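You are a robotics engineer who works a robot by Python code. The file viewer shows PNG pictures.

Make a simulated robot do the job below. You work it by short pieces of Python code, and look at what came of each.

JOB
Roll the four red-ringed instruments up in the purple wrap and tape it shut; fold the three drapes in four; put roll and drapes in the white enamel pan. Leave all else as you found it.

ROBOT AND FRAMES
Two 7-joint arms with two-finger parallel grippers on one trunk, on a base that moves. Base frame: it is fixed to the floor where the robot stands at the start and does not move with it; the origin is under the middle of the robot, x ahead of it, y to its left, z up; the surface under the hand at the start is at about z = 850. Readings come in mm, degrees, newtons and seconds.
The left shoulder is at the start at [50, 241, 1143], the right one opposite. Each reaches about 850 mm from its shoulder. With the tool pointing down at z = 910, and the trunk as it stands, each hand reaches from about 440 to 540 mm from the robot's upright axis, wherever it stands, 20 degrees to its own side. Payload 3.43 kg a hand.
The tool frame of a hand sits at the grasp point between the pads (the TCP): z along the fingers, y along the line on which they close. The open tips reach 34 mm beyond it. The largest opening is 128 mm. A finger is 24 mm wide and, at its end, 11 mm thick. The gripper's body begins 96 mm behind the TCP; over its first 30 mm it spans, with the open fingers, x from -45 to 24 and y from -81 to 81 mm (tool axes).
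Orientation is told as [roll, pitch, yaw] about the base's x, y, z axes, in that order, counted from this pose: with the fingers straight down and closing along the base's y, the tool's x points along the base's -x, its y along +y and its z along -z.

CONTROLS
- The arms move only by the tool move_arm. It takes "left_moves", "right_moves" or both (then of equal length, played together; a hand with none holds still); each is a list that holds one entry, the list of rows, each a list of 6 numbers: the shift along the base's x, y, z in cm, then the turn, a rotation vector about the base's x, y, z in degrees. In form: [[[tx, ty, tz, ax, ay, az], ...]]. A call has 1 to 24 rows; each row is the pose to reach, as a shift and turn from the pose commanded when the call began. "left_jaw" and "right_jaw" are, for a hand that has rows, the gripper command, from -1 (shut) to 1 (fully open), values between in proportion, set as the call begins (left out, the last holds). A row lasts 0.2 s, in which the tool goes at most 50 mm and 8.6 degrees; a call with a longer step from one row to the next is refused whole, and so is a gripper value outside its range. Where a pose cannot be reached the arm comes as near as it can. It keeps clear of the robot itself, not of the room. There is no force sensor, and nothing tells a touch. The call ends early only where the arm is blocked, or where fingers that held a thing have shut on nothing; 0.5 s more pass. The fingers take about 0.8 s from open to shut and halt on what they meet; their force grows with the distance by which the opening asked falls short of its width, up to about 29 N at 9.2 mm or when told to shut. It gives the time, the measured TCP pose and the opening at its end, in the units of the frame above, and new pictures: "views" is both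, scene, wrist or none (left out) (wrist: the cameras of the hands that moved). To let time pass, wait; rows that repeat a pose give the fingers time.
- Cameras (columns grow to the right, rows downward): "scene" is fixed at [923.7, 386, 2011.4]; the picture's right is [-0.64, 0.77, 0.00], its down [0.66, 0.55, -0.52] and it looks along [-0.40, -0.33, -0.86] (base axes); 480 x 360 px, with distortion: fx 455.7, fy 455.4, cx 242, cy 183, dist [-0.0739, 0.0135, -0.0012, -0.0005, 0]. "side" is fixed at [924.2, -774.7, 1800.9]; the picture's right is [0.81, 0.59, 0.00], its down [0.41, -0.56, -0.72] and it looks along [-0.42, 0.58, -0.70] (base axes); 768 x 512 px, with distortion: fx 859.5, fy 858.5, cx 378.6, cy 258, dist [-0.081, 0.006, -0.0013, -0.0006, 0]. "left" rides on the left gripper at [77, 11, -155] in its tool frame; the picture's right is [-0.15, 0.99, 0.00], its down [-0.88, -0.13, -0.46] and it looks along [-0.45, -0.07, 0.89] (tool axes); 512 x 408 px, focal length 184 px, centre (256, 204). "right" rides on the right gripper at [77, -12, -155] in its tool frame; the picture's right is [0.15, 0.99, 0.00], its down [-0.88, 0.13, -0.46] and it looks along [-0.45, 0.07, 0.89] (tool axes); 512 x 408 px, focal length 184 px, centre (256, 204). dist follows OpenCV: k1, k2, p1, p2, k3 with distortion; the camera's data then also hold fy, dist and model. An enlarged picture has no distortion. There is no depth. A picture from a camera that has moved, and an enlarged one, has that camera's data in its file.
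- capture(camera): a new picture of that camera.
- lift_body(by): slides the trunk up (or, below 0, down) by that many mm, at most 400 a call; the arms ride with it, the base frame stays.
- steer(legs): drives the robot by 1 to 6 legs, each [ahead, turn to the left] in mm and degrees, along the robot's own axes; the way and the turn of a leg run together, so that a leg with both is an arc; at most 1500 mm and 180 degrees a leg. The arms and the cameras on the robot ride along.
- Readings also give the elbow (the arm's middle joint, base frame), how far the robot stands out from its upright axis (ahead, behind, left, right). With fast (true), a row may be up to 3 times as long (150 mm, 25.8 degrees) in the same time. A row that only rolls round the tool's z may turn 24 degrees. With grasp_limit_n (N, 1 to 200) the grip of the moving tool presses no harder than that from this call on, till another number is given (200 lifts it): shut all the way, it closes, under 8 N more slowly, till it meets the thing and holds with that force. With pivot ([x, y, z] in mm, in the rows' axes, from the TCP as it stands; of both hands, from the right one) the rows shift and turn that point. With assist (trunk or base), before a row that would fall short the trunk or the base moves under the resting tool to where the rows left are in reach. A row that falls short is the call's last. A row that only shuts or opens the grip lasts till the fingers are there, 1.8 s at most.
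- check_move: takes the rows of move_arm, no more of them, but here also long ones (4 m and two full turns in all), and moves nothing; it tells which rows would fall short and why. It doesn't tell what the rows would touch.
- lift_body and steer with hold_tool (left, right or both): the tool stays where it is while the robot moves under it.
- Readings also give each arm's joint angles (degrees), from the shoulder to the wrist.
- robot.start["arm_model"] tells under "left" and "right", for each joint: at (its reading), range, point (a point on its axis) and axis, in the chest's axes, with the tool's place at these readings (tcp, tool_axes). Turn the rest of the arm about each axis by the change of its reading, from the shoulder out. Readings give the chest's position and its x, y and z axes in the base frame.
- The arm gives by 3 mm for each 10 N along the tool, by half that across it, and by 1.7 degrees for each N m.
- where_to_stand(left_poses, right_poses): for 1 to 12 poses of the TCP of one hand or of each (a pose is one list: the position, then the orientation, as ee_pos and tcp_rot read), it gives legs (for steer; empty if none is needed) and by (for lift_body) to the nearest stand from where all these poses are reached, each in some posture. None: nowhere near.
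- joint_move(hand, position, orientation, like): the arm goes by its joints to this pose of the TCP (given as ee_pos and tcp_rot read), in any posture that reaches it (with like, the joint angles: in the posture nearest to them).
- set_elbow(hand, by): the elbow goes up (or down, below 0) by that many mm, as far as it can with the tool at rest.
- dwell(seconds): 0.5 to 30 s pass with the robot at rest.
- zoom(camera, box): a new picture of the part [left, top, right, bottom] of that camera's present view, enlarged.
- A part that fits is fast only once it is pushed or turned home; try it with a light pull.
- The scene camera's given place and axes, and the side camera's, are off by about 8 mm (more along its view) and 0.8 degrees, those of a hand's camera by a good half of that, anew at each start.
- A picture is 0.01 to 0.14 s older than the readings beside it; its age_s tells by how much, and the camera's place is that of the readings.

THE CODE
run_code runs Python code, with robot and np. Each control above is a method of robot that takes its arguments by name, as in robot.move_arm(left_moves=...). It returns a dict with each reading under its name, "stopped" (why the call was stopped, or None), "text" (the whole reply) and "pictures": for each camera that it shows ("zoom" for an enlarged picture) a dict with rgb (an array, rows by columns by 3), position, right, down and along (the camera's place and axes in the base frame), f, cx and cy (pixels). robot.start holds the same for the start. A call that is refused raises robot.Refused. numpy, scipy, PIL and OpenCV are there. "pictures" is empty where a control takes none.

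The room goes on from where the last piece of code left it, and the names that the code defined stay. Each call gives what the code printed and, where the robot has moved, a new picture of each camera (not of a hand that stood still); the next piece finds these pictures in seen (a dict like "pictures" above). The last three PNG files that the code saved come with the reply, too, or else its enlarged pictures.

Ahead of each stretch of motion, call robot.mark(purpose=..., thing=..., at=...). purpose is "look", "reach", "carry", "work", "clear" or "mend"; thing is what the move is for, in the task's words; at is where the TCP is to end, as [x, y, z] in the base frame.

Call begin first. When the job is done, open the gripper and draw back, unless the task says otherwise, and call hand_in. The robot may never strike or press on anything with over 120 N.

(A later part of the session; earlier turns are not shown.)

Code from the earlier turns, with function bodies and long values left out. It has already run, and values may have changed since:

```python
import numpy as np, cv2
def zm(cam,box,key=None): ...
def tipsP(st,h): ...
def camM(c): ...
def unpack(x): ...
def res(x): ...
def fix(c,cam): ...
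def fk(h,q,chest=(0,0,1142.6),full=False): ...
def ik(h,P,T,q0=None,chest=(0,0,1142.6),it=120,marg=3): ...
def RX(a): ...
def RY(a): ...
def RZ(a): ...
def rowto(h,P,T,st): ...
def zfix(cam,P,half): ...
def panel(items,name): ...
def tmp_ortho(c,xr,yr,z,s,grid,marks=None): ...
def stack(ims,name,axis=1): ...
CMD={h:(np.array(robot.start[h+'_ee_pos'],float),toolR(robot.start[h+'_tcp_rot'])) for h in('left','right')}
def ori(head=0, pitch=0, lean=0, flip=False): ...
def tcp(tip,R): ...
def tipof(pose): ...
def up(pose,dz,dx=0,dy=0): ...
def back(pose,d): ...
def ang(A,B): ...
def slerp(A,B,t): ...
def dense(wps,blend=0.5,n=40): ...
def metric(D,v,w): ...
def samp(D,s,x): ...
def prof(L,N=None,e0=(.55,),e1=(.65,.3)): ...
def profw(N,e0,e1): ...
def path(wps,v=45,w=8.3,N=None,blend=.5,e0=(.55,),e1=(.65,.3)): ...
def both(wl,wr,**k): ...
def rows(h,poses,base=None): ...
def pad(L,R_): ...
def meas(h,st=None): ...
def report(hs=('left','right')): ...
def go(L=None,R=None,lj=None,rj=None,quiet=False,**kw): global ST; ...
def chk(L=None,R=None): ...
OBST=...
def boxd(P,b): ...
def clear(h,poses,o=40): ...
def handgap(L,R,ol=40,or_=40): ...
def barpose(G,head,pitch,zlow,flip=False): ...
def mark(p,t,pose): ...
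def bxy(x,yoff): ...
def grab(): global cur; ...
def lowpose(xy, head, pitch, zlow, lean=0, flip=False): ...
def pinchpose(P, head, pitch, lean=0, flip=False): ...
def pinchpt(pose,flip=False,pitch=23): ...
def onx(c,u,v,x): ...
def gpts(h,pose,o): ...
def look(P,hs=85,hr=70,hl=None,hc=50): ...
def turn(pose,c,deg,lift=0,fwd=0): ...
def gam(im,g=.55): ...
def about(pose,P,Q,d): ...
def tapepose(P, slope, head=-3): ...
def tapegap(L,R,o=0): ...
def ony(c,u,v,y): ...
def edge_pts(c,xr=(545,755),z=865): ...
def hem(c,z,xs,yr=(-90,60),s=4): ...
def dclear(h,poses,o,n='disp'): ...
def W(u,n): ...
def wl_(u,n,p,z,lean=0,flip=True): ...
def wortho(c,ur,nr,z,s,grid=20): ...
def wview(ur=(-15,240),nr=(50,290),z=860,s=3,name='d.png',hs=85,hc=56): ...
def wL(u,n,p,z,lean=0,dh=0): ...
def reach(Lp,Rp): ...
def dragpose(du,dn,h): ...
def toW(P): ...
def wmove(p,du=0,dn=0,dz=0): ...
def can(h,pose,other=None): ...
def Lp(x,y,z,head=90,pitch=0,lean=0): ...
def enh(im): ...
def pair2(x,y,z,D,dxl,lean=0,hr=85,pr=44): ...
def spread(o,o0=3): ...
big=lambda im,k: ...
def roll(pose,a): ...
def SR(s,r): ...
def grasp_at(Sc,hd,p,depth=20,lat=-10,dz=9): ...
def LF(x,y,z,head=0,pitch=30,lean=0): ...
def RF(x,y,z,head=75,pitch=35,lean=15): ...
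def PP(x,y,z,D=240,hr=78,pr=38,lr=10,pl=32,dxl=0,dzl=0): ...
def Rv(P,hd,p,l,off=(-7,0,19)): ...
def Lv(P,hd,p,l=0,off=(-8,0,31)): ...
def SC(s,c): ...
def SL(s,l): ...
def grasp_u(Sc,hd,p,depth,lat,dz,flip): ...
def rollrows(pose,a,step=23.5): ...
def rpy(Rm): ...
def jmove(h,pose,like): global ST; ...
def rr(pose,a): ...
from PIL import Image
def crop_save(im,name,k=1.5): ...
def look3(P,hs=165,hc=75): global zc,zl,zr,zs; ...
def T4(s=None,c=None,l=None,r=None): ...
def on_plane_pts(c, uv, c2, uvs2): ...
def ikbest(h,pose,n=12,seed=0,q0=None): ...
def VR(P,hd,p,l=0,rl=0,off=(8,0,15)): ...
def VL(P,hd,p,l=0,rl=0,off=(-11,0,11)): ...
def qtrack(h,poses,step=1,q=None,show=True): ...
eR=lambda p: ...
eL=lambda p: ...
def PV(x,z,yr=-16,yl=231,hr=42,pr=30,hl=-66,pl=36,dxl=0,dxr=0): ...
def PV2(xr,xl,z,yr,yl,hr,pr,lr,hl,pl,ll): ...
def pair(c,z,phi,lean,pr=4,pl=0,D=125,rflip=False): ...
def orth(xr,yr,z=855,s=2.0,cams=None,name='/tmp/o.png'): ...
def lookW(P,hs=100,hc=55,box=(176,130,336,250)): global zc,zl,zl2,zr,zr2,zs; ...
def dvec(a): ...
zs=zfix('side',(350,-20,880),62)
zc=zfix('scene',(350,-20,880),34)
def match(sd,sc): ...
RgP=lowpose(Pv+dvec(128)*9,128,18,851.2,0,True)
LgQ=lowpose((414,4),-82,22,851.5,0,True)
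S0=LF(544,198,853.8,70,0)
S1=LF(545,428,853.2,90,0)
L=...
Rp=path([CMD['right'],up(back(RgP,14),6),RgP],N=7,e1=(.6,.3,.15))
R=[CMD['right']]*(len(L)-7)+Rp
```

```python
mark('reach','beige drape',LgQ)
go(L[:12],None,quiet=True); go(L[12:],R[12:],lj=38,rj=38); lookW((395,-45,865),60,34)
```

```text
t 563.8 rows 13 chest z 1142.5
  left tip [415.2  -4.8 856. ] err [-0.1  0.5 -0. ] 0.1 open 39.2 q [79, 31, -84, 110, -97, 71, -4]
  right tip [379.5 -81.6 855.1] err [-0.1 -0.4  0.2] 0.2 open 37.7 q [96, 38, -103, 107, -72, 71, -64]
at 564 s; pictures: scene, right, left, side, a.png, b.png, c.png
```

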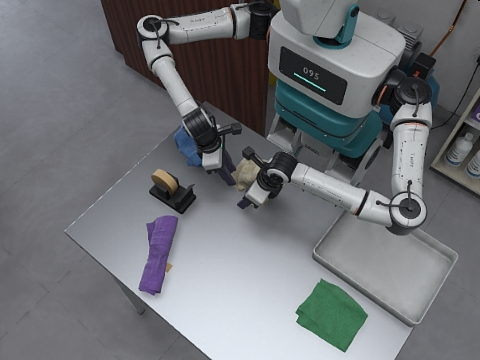

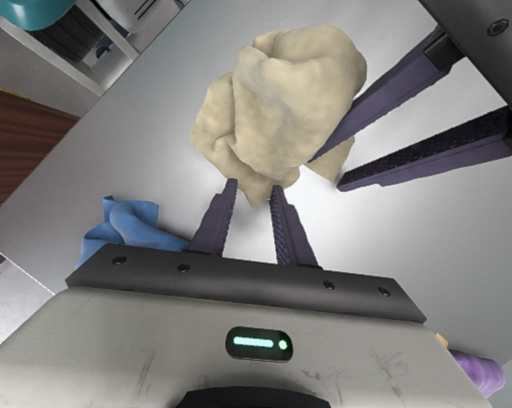

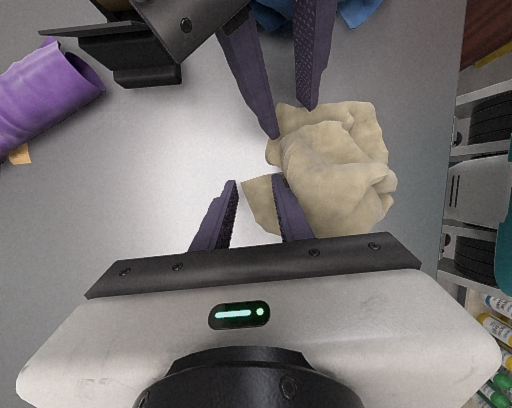

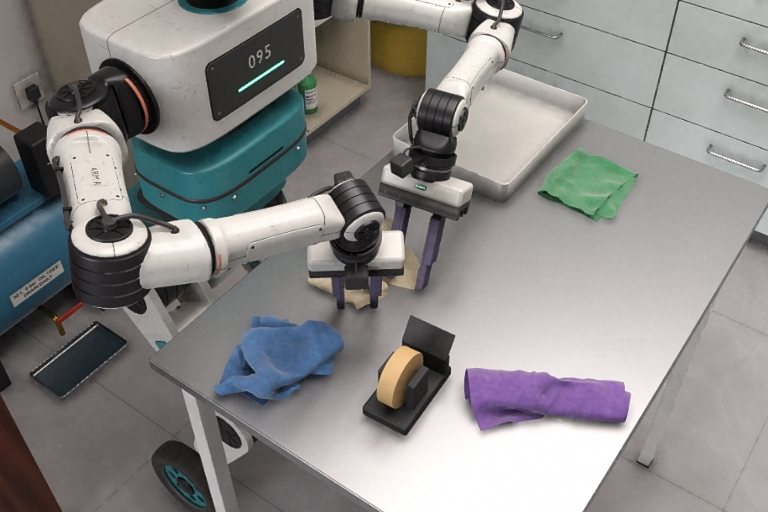

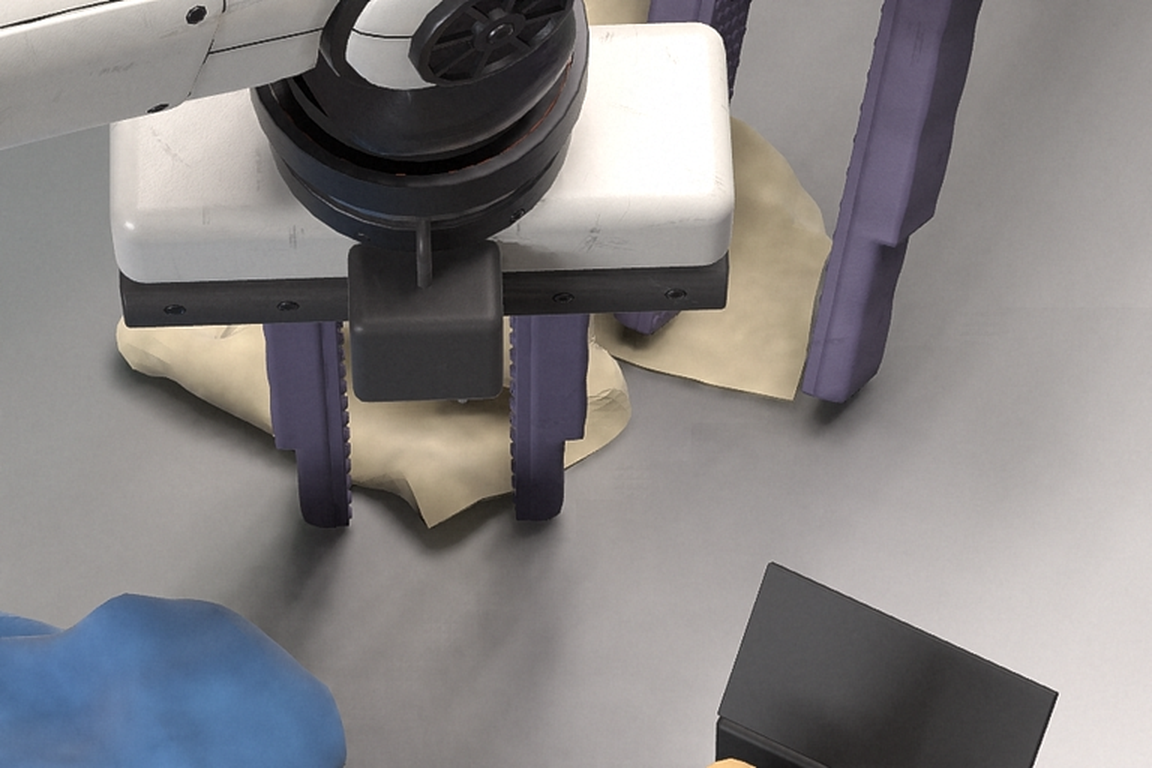

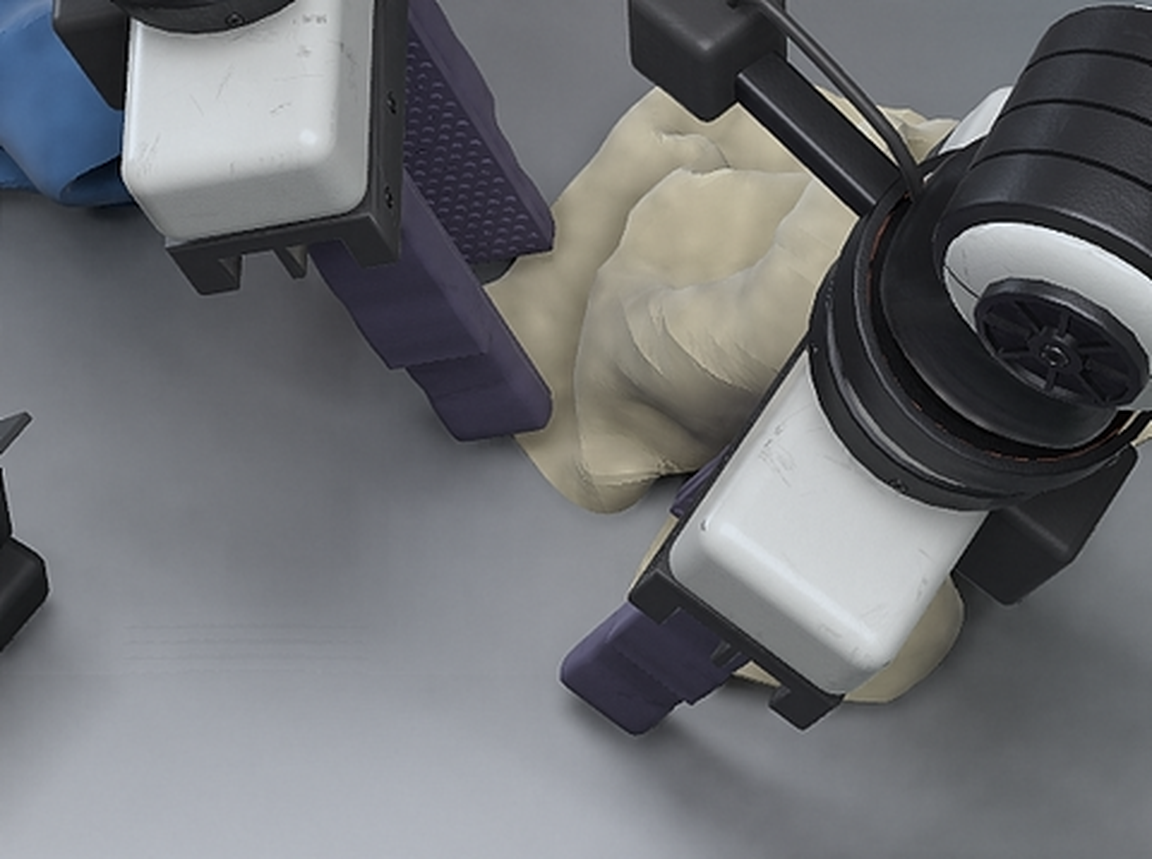

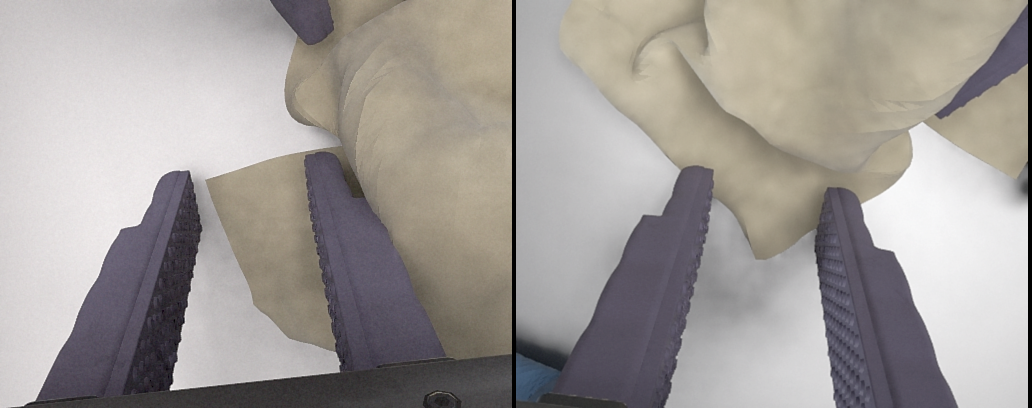

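```python
mark('work','beige drape',LgQ)
go([up(CMD['left'],-1.5)],[up(CMD['right'],-1.0)]); go(lj=0,rj=0,grasp_limit_n=7.5); lookW((395,-45,865),60,34)
```

```text
t 564.6 rows 1 chest z 1142.5
  left tip [415.3  -4.7 855.8] err [-0.   0.6  1.3] 0.1 open 39.2 q [79, 31, -84, 110, -97, 71, -4]
  right tip [379.4 -81.5 854.3] err [-0.2 -0.3  0.4] 0.2 open 37.7 q [96, 38, -104, 107, -72, 71, -64]
t 568.0 rows 1 chest z 1142.9
  left tip [415.3  -4.8 855.7] err [0.2 0.4 1.2] 0.2 open 2.6 q [79, 31, -85, 110, -97, 71, -4]
  right tip [379.5 -81.5 855.1] err [ 0.  -0.3  1.2] 0.4 open 4.1 q [96, 38, -103, 107, -72, 71, -63]
at 568 s; pictures: scene, right, left, side, a.png, b.png, c.png
```

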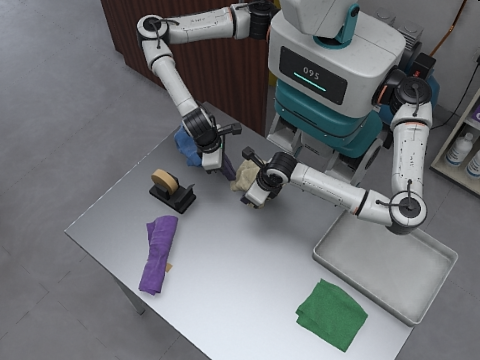

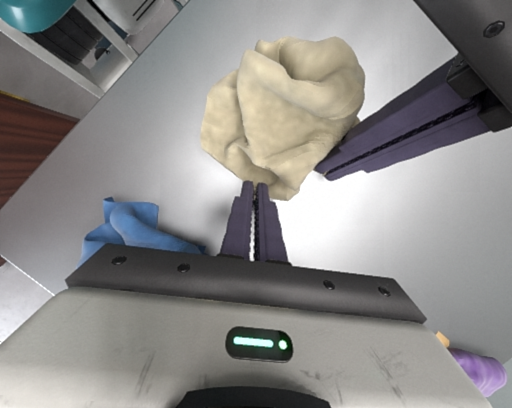

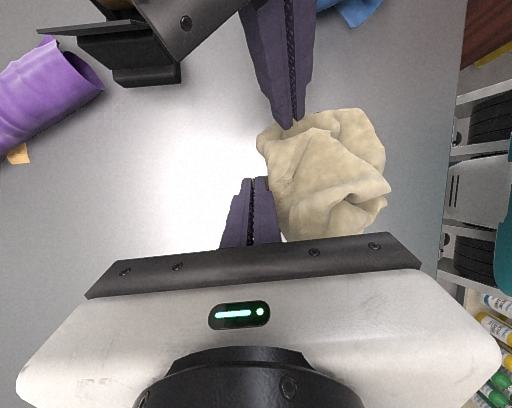

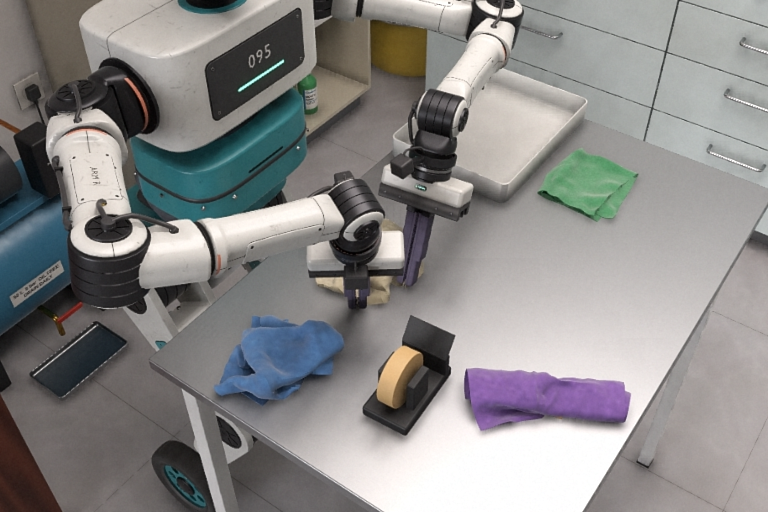

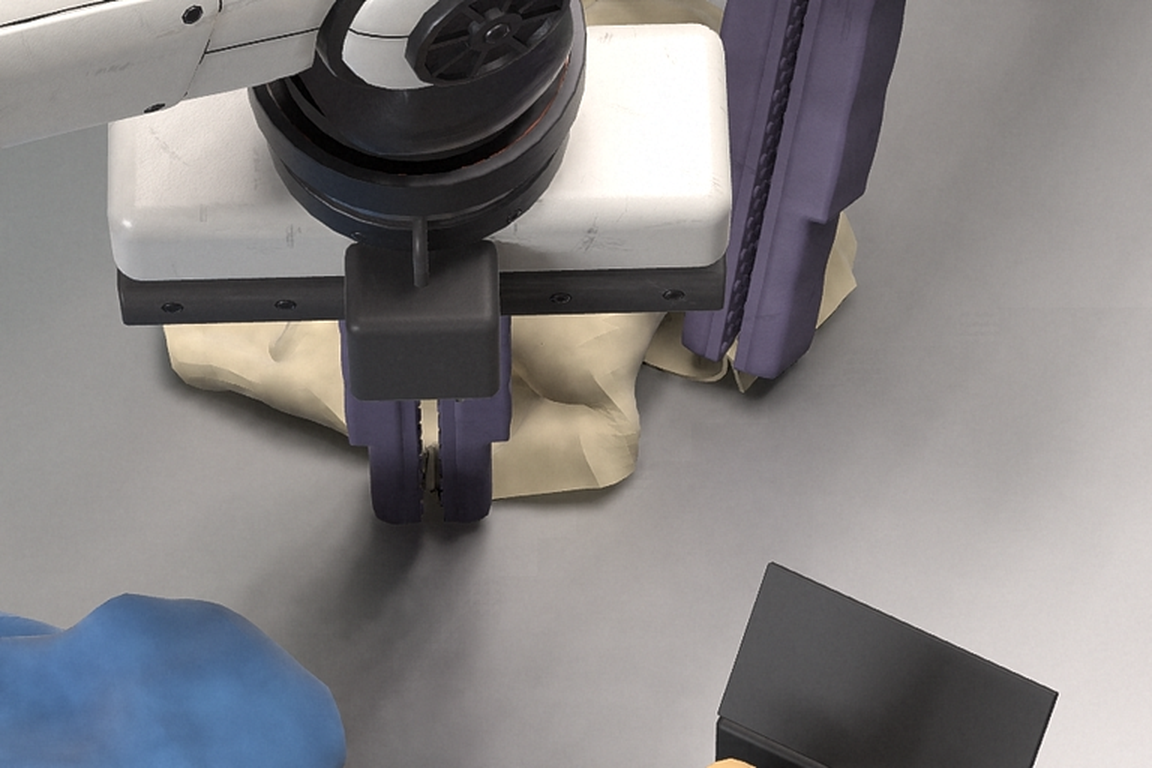

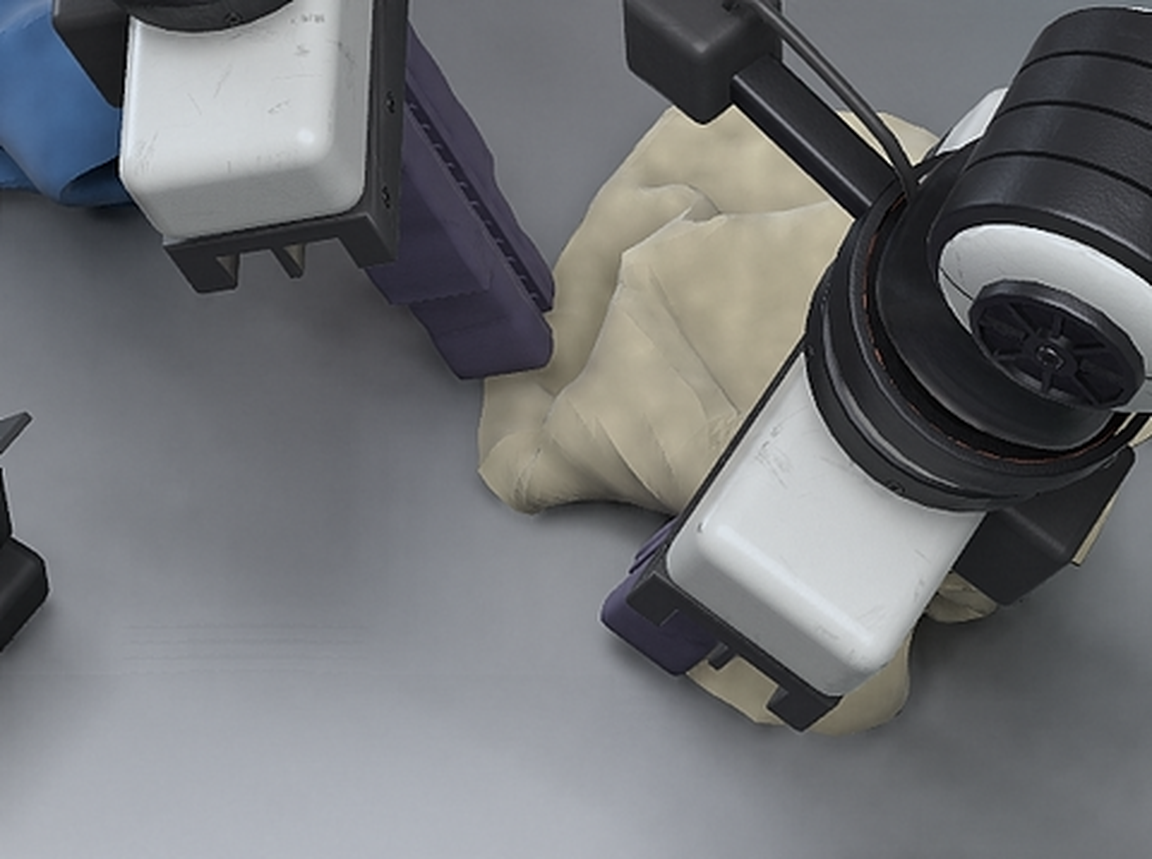

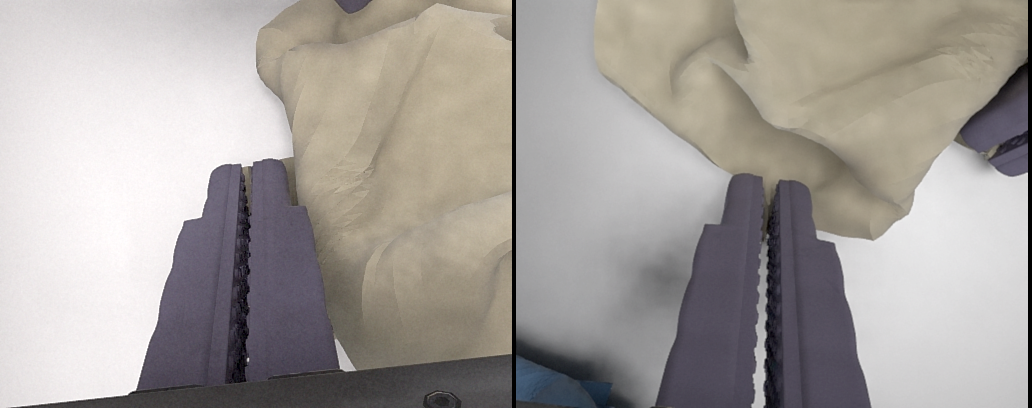

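```python
L,R=both([CMD['left'],LF(428,25,950,-80,26),LF(470,135,1130,-74,34),LF(500,195,1235,-70,40)],[CMD['right'],RF(400,-88,950,118,22),RF(460,-15,1130,95,29),RF(500,20,1235,82,34)],v=36)
handgap(L,R,3,3); qtrack('right',R,5); qtrack('left',L,5)
if 'every row' in chk(L,R):
    mark('carry','beige drape',L[-1]); go(L,R,lj=0,rj=0,grasp_limit_n=18); robot.dwell(seconds=1.0); look3((500,105,1070),180,88)
```

```text
handgap (np.float64(39.0), 0, 'cam', 'cam')
   [98, 41, -102, 110, -72, 69, -62] 0.0 0.0 [297.0, -428.0, 1172.0]
   [111, 46, -92, 112, -65, 68, -45] 0.0 0.0 [265.0, -450.0, 1224.0]
   [123, 31, -87, 90, -59, 74, -29] 0.0 0.0 [280.0, -385.0, 1294.0]
   [128, 25, -87, 79, -59, 77, -25] 0.2 0.0 [279.0, -352.0, 1321.0]
   [81, 33, -83, 111, -95, 72, -4] 0.0 0.0 [318.0, 392.0, 1101.0]
   [92, 45, -69, 109, -75, 81, -12] 0.0 0.0 [281.0, 449.0, 1157.0]
   [103, 49, -61, 89, -64, 95, -21] 0.0 0.0 [257.0, 465.0, 1201.0]
   [109, 47, -59, 76, -64, 101, -25] 0.2 0.0 [258.0, 457.0, 1224.0]
chk 14 every row is in reach
t 571.2 rows 14 chest z 1142.8
  left tip [ 500.1  195.9 1235.1] err [0.1 0.9 0.2] 0.1 open 2.2 q [109, 47, -58, 76, -64, 102, -24]
  right tip [ 499.6   20.7 1234.8] err [-0.4  0.8 -0.1] 0.3 open 3.3 q [128, 24, -87, 79, -59, 77, -25]
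at 573 s; pictures: scene, right, left, side, a.png, b.png, c.png
```

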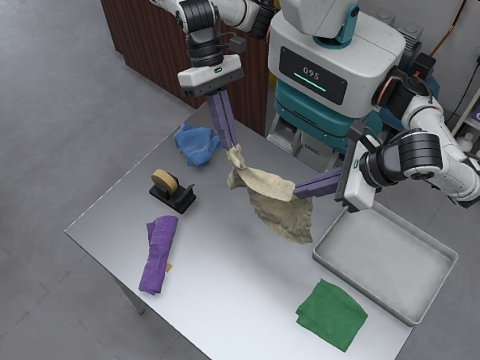

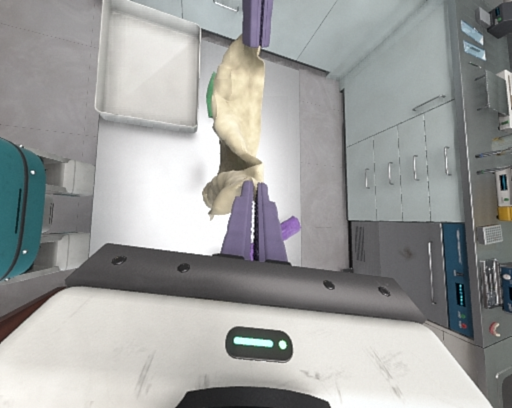

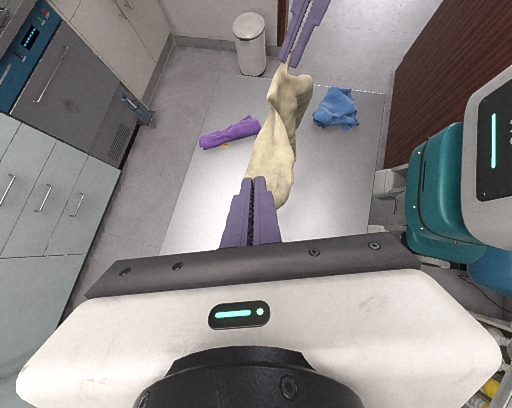

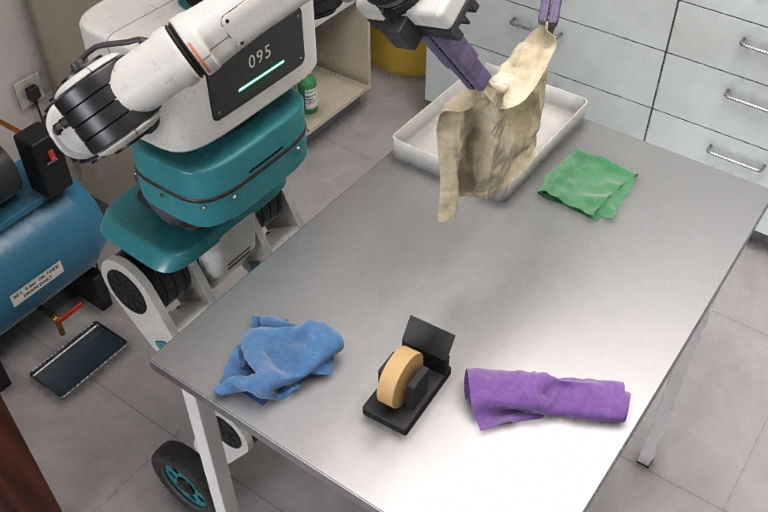

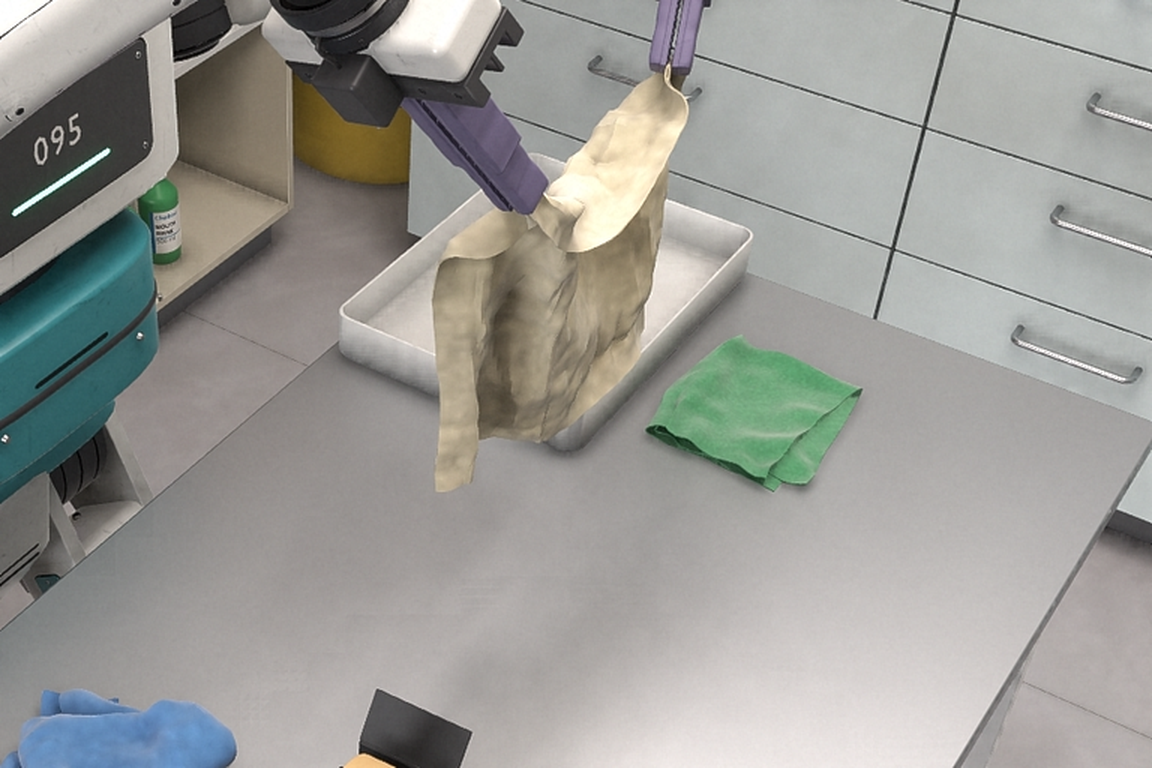

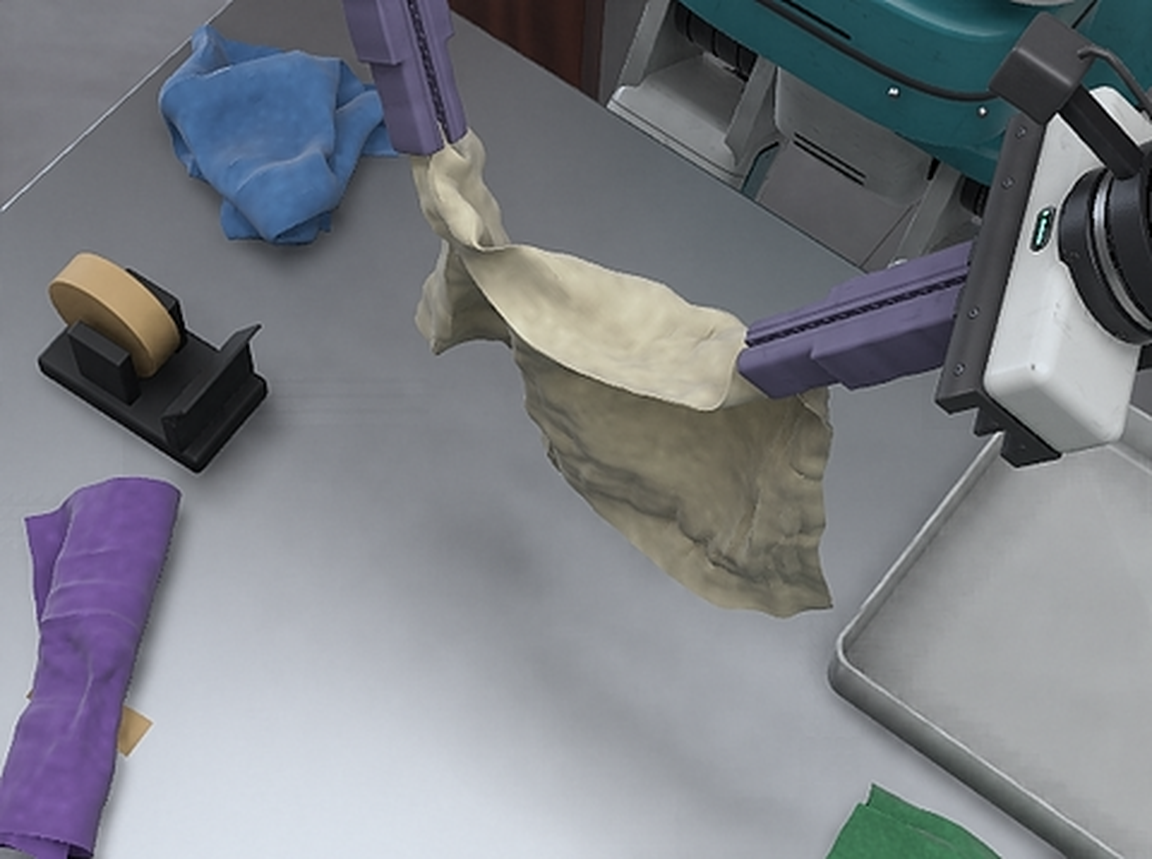

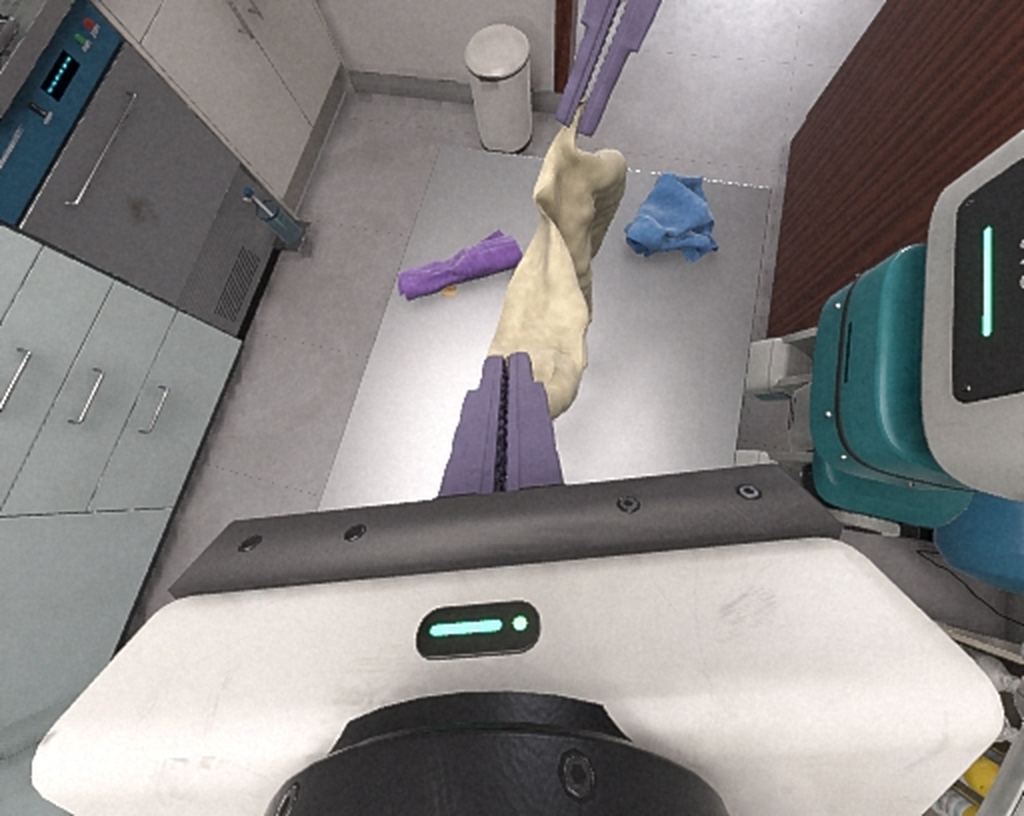

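```python
print('BR',T4((437,492),(435,354),None,None), T4((437,492),(416,318),None,None), T4((470,486),(435,354)))
print('BL',T4((643,333),(832,607)),T4((640,355),(832,607)))
sd=[(528,215),(545,232),(560,250),(585,250),(620,232),(645,200),(665,160),(680,130),(688,103),(672,85),(668,68)]
sc=[(415,160),(420,200),(440,235),(470,247),(462,255),(490,305),(530,345),(580,378),(640,398),(690,408),(718,408),(728,385),(740,352)]
pts=[on_plane_pts(zs,(p[0]/1.5,p[1]/1.5),zc,np.array(sc)/2.4) for p in sd]
for p in pts: print(p[0],round(p[1],1),p[2]*2.4)
P_=np.array([p[0] for p in pts]); print(np.linalg.norm(np.diff(P_,axis=0),axis=1).sum())
z1=zfix('side',(500,100,1200),85); crop_save(z1['rgb'],'/tmp/a.png',1.6)
zr2=zm('right',[170,30,330,230]); crop_save(zr2['rgb'],'/tmp/b.png',2)
```

```text
BR (array([ 472.5,   -2.9, 1001.9]), array([6.8, 6.8])) (array([ 475.2,  -16.8, 1018.2]), array([1., 1.])) (array([ 486.2,    4.1, 1015.2]), array([0.5, 0.5]))
BL (array([477.8, 245. , 996.5]), array([10., 10.])) (array([475. , 243. , 979.6]), array([14.3, 14.3]))
[ 505.3   14.8 1223.2] 1.2 [415.2 160.8]
[ 512.7   22.5 1210.9] 0.0 [420.  194.4]
[ 511.6   46.3 1185. ] 0.0 [463.2 254.4]
[ 476.8  152.4 1112.8] 0.0 [691.2 408. ]
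[ 526.5   94.9 1177. ] 0.0 [528.  343.2]
[ 537.2  100.6 1200.8] 0.0 [525.6 338.4]
[ 550.    91.4 1237.4] 0.0 [489.6 302.4]
[ 556.4   91.6 1259.1] 0.0 [480.  285.6]
[ 518.   188.  1218.9] 0.0 [722.4 400.8]
[ 559.2   64.  1301.1] 0.2 [420.  196.8]
[ 556.8   61.  1311.8] 0.2 [417.6 172.8]
650.1458568683964
at 573 s; pictures: a.png, b.png
```

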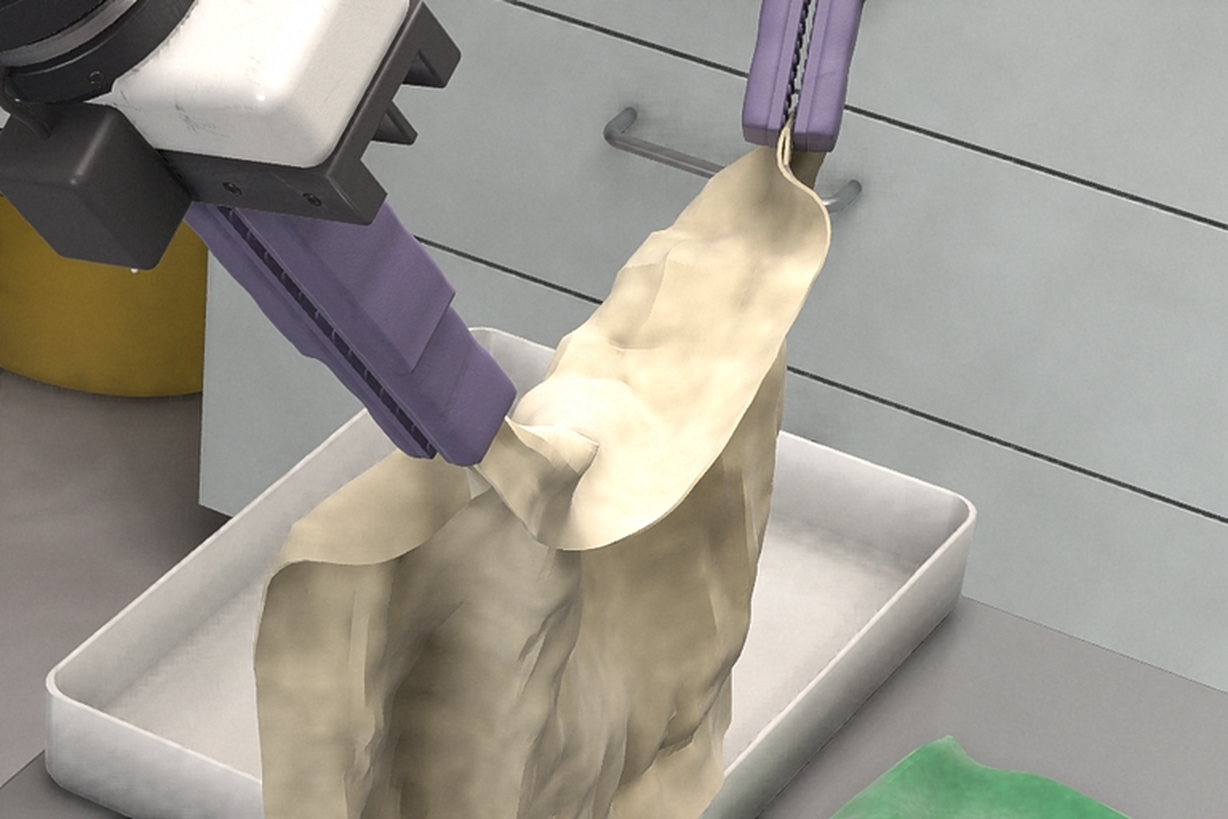

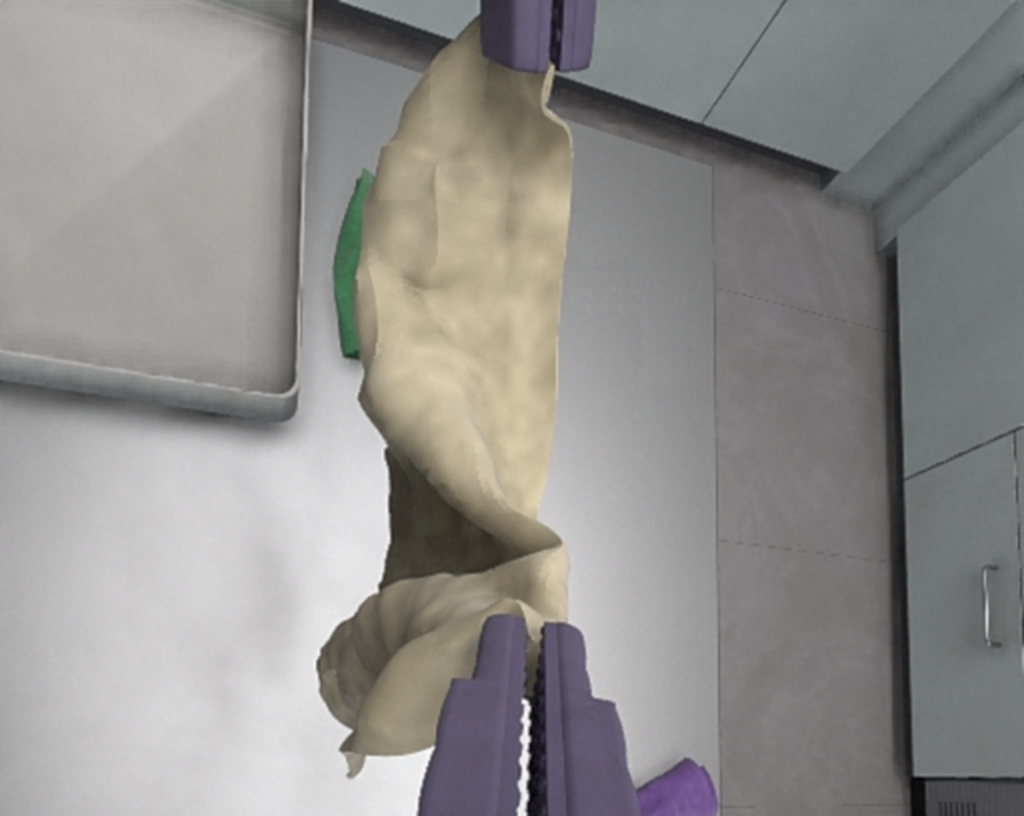

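```python
del OBST['beige']
L,R=both([CMD['left'],LF(480,228,1150,-72,38)],[CMD['right'],RF(480,2,1150,85,32)],v=18)
if 'every row' in chk(L,R):
    mark('work','beige drape',L[-1]); go(L,R); robot.dwell(seconds=1.0); look3((480,115,1020),160,80)
```

```text
chk 7 every row is in reach
t 574.7 rows 7 chest z 1142.7
  left tip [ 480.1  227.7 1150.1] err [ 0.2 -0.2  0.1] 0.2 open 2.2 q [97, 59, -58, 90, -63, 96, -30]
  right tip [ 480.4    2.5 1150.1] err [0.5 0.5 0.1] 0.2 open 3.3 q [123, 33, -90, 96, -62, 69, -23]
at 578 s; pictures: scene, right, left, side, a.png, b.png, c.png
```

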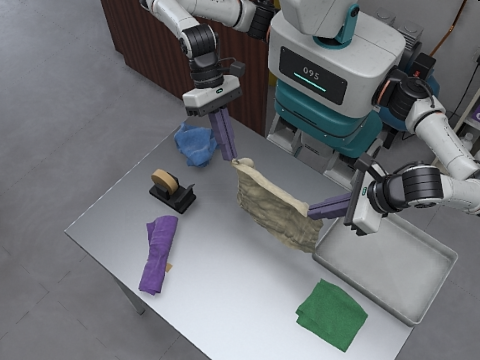

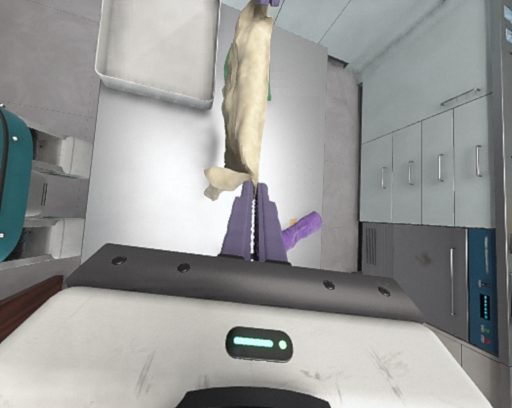

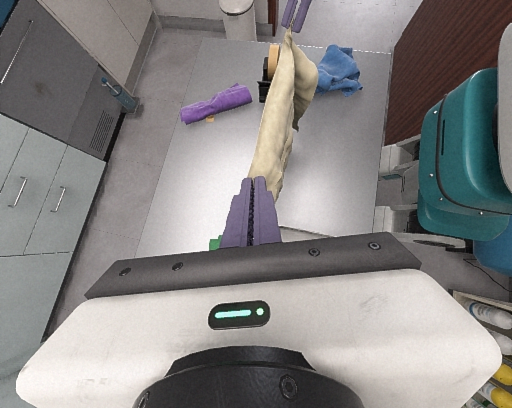

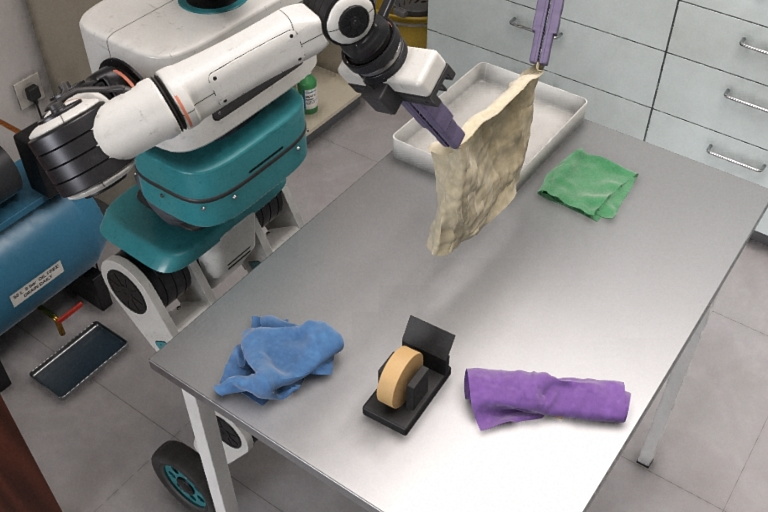

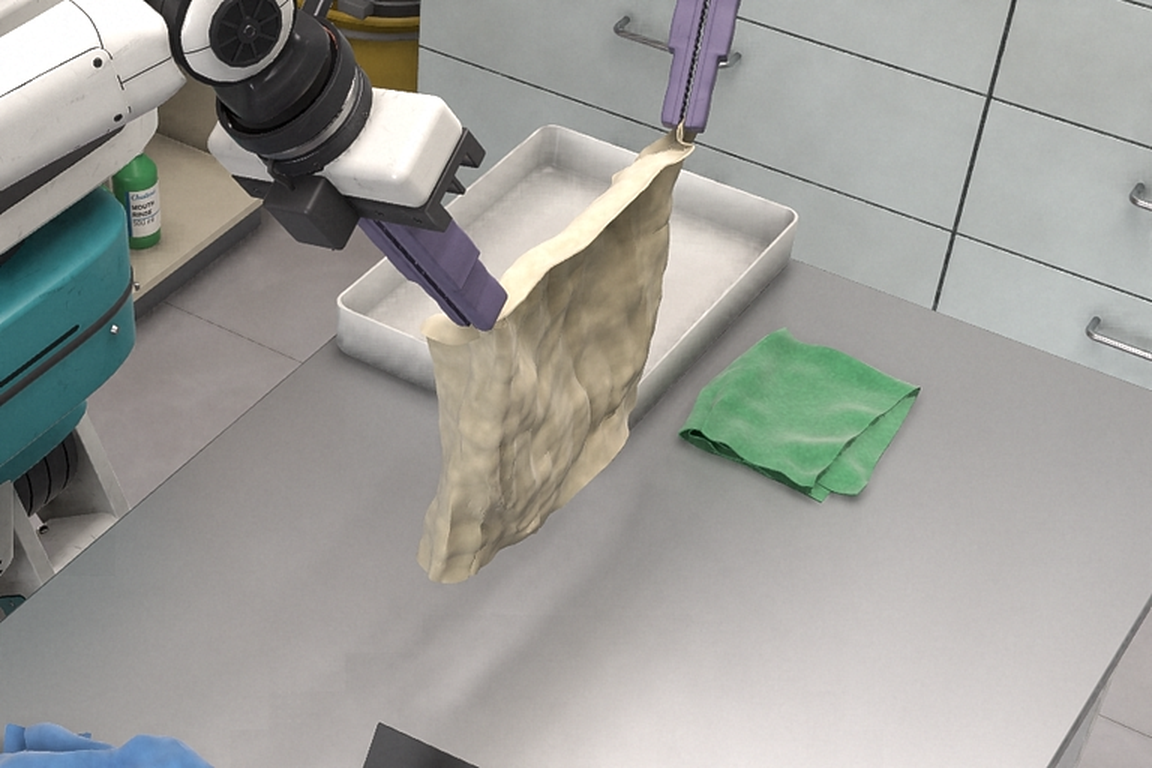

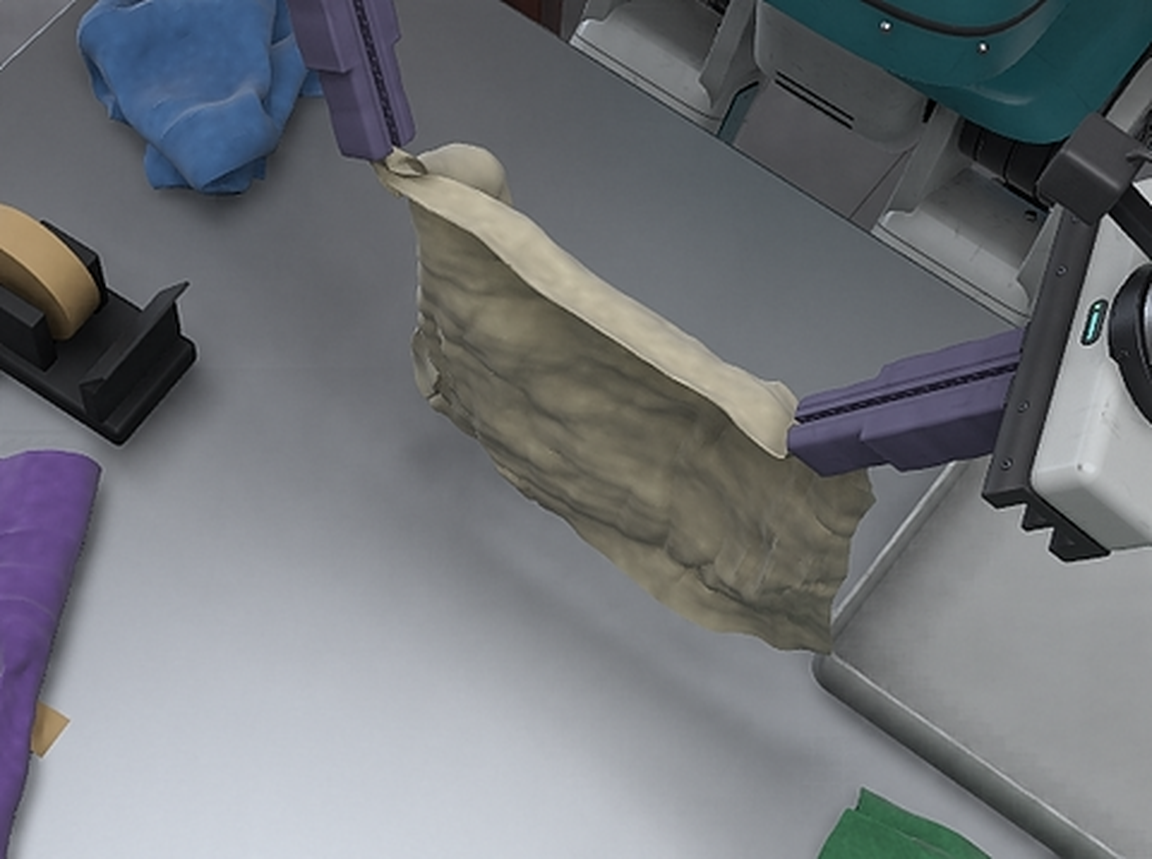

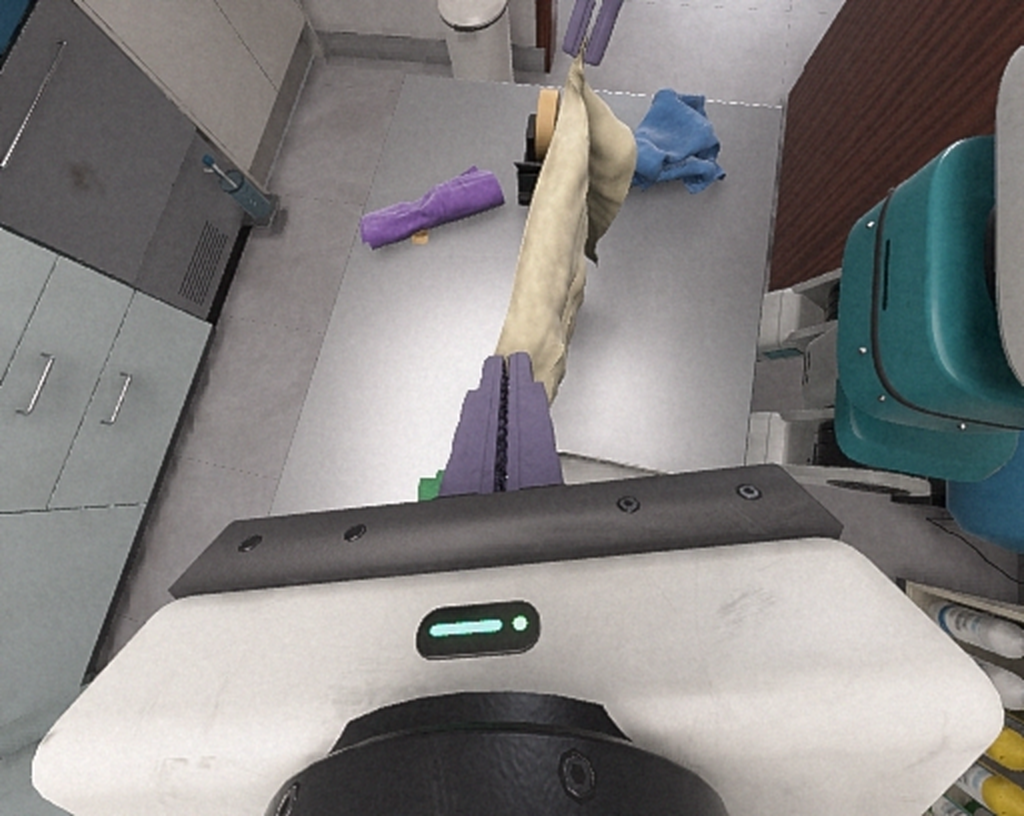

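```python
zr2=zm('right',[185,130,295,230]); z1=zfix('side',(470,0,1030),110)
stack([big(zr2['rgb'],1.5) if False else np.array(Image.fromarray(zr2['rgb']).resize((768,612))),z1['rgb']],'/tmp/a.png')
print('BR?',T4((430,578),None,(598,263)),T4((418,560),None,(598,263)), T4((430,578),None,None,(213,200)), T4(None,None,(598,263),(213,200)))
print('BL',T4((632,420),(831,652)),T4((628,437),(831,652)),T4((636,400),(831,652)))
```

```text
BR? (array([440.8,  11.3, 921.6]), array([7.8, 7.8])) (array([435.9,  13.9, 929.6]), array([2.2, 2.2])) (array([456.4,   4.4, 932.1]), array([2.5, 2.5])) (array([446.2,   8.7, 928.1]), array([12.8, 12.8]))
BL (array([453.7, 253.7, 897.5]), array([8.5, 8.5])) (array([450.7, 252.2, 883.6]), array([11.2, 11.2])) (array([457. , 255.2, 913.4]), array([5.3, 5.3]))
at 578 s; pictures: a.png
```

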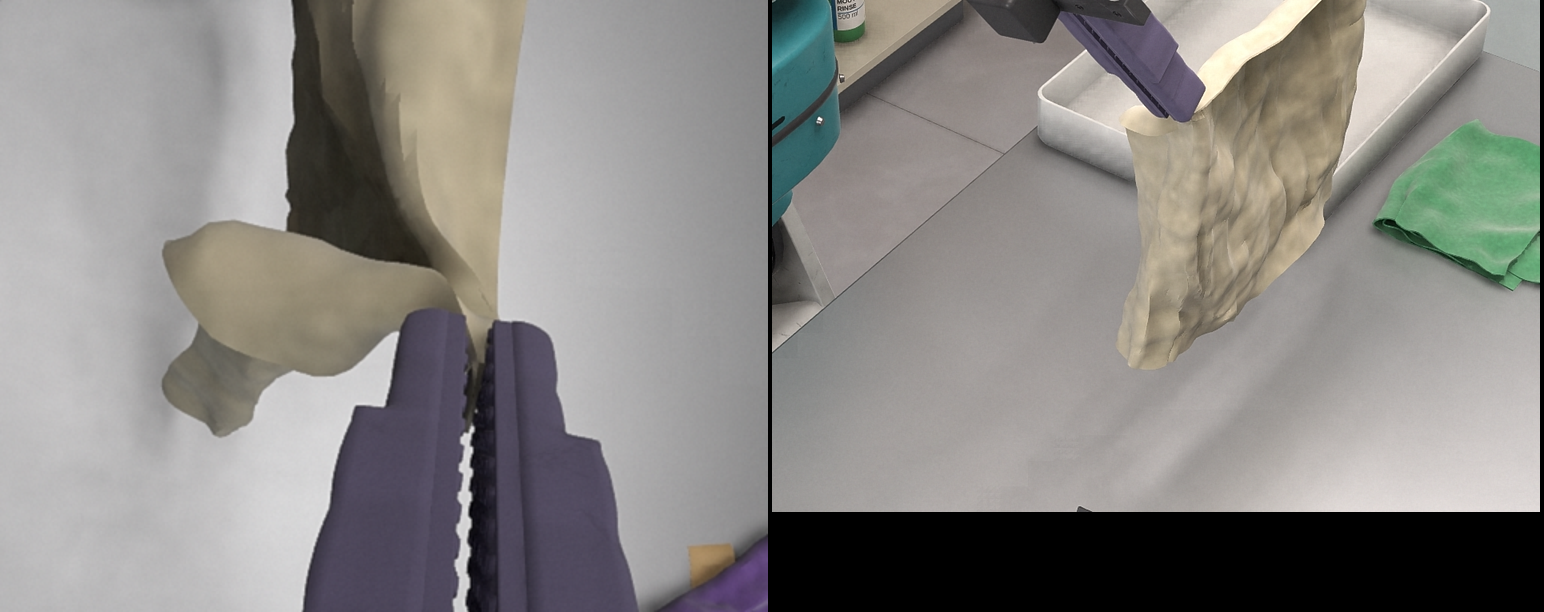

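```python
L,R=both([CMD['left'],LF(476,222,1118,-72,38)],[CMD['right'],roll(RF(476,0,1118,80,26),52)],v=18,w=8)
qtrack('right',R,3)
if 'every row' in chk(L,R):
    mark('work','beige drape',L[-1]); go(L,R); robot.dwell(seconds=1.0); look3((470,110,990),150,76); zr2=zm('right',[185,130,325,250]); crop_save(zr2['rgb'],'/tmp/c.png',1.6)
```

```text
[123, 33, -90, 96, -63, 70, -26] 0.0 0.0 [279.0, -392.0, 1289.0]
   [121, 31, -89, 97, -67, 72, -45] 0.1 0.0 [285.0, -384.0, 1287.0]
   [121, 30, -89, 99, -71, 73, -61] 0.0 0.0 [289.0, -380.0, 1285.0]
   [121, 30, -89, 99, -71, 73, -62] 0.0 0.0 [289.0, -379.0, 1285.0]
chk 8 every row is in reach
t 579.7 rows 8 chest z 1142.9
  left tip [ 476.3  222.4 1117.8] err [ 0.3  0.4 -0.2] 0.2 open 2.2 q [94, 62, -60, 95, -63, 91, -30]
  right tip [4.7610e+02 4.0000e-01 1.1176e+03] err [ 0.2  0.5 -0.3] 0.3 open 3.3 q [121, 30, -89, 99, -71, 73, -62]
at 581 s; pictures: scene, right, left, side, a.png, b.png, c.png
```

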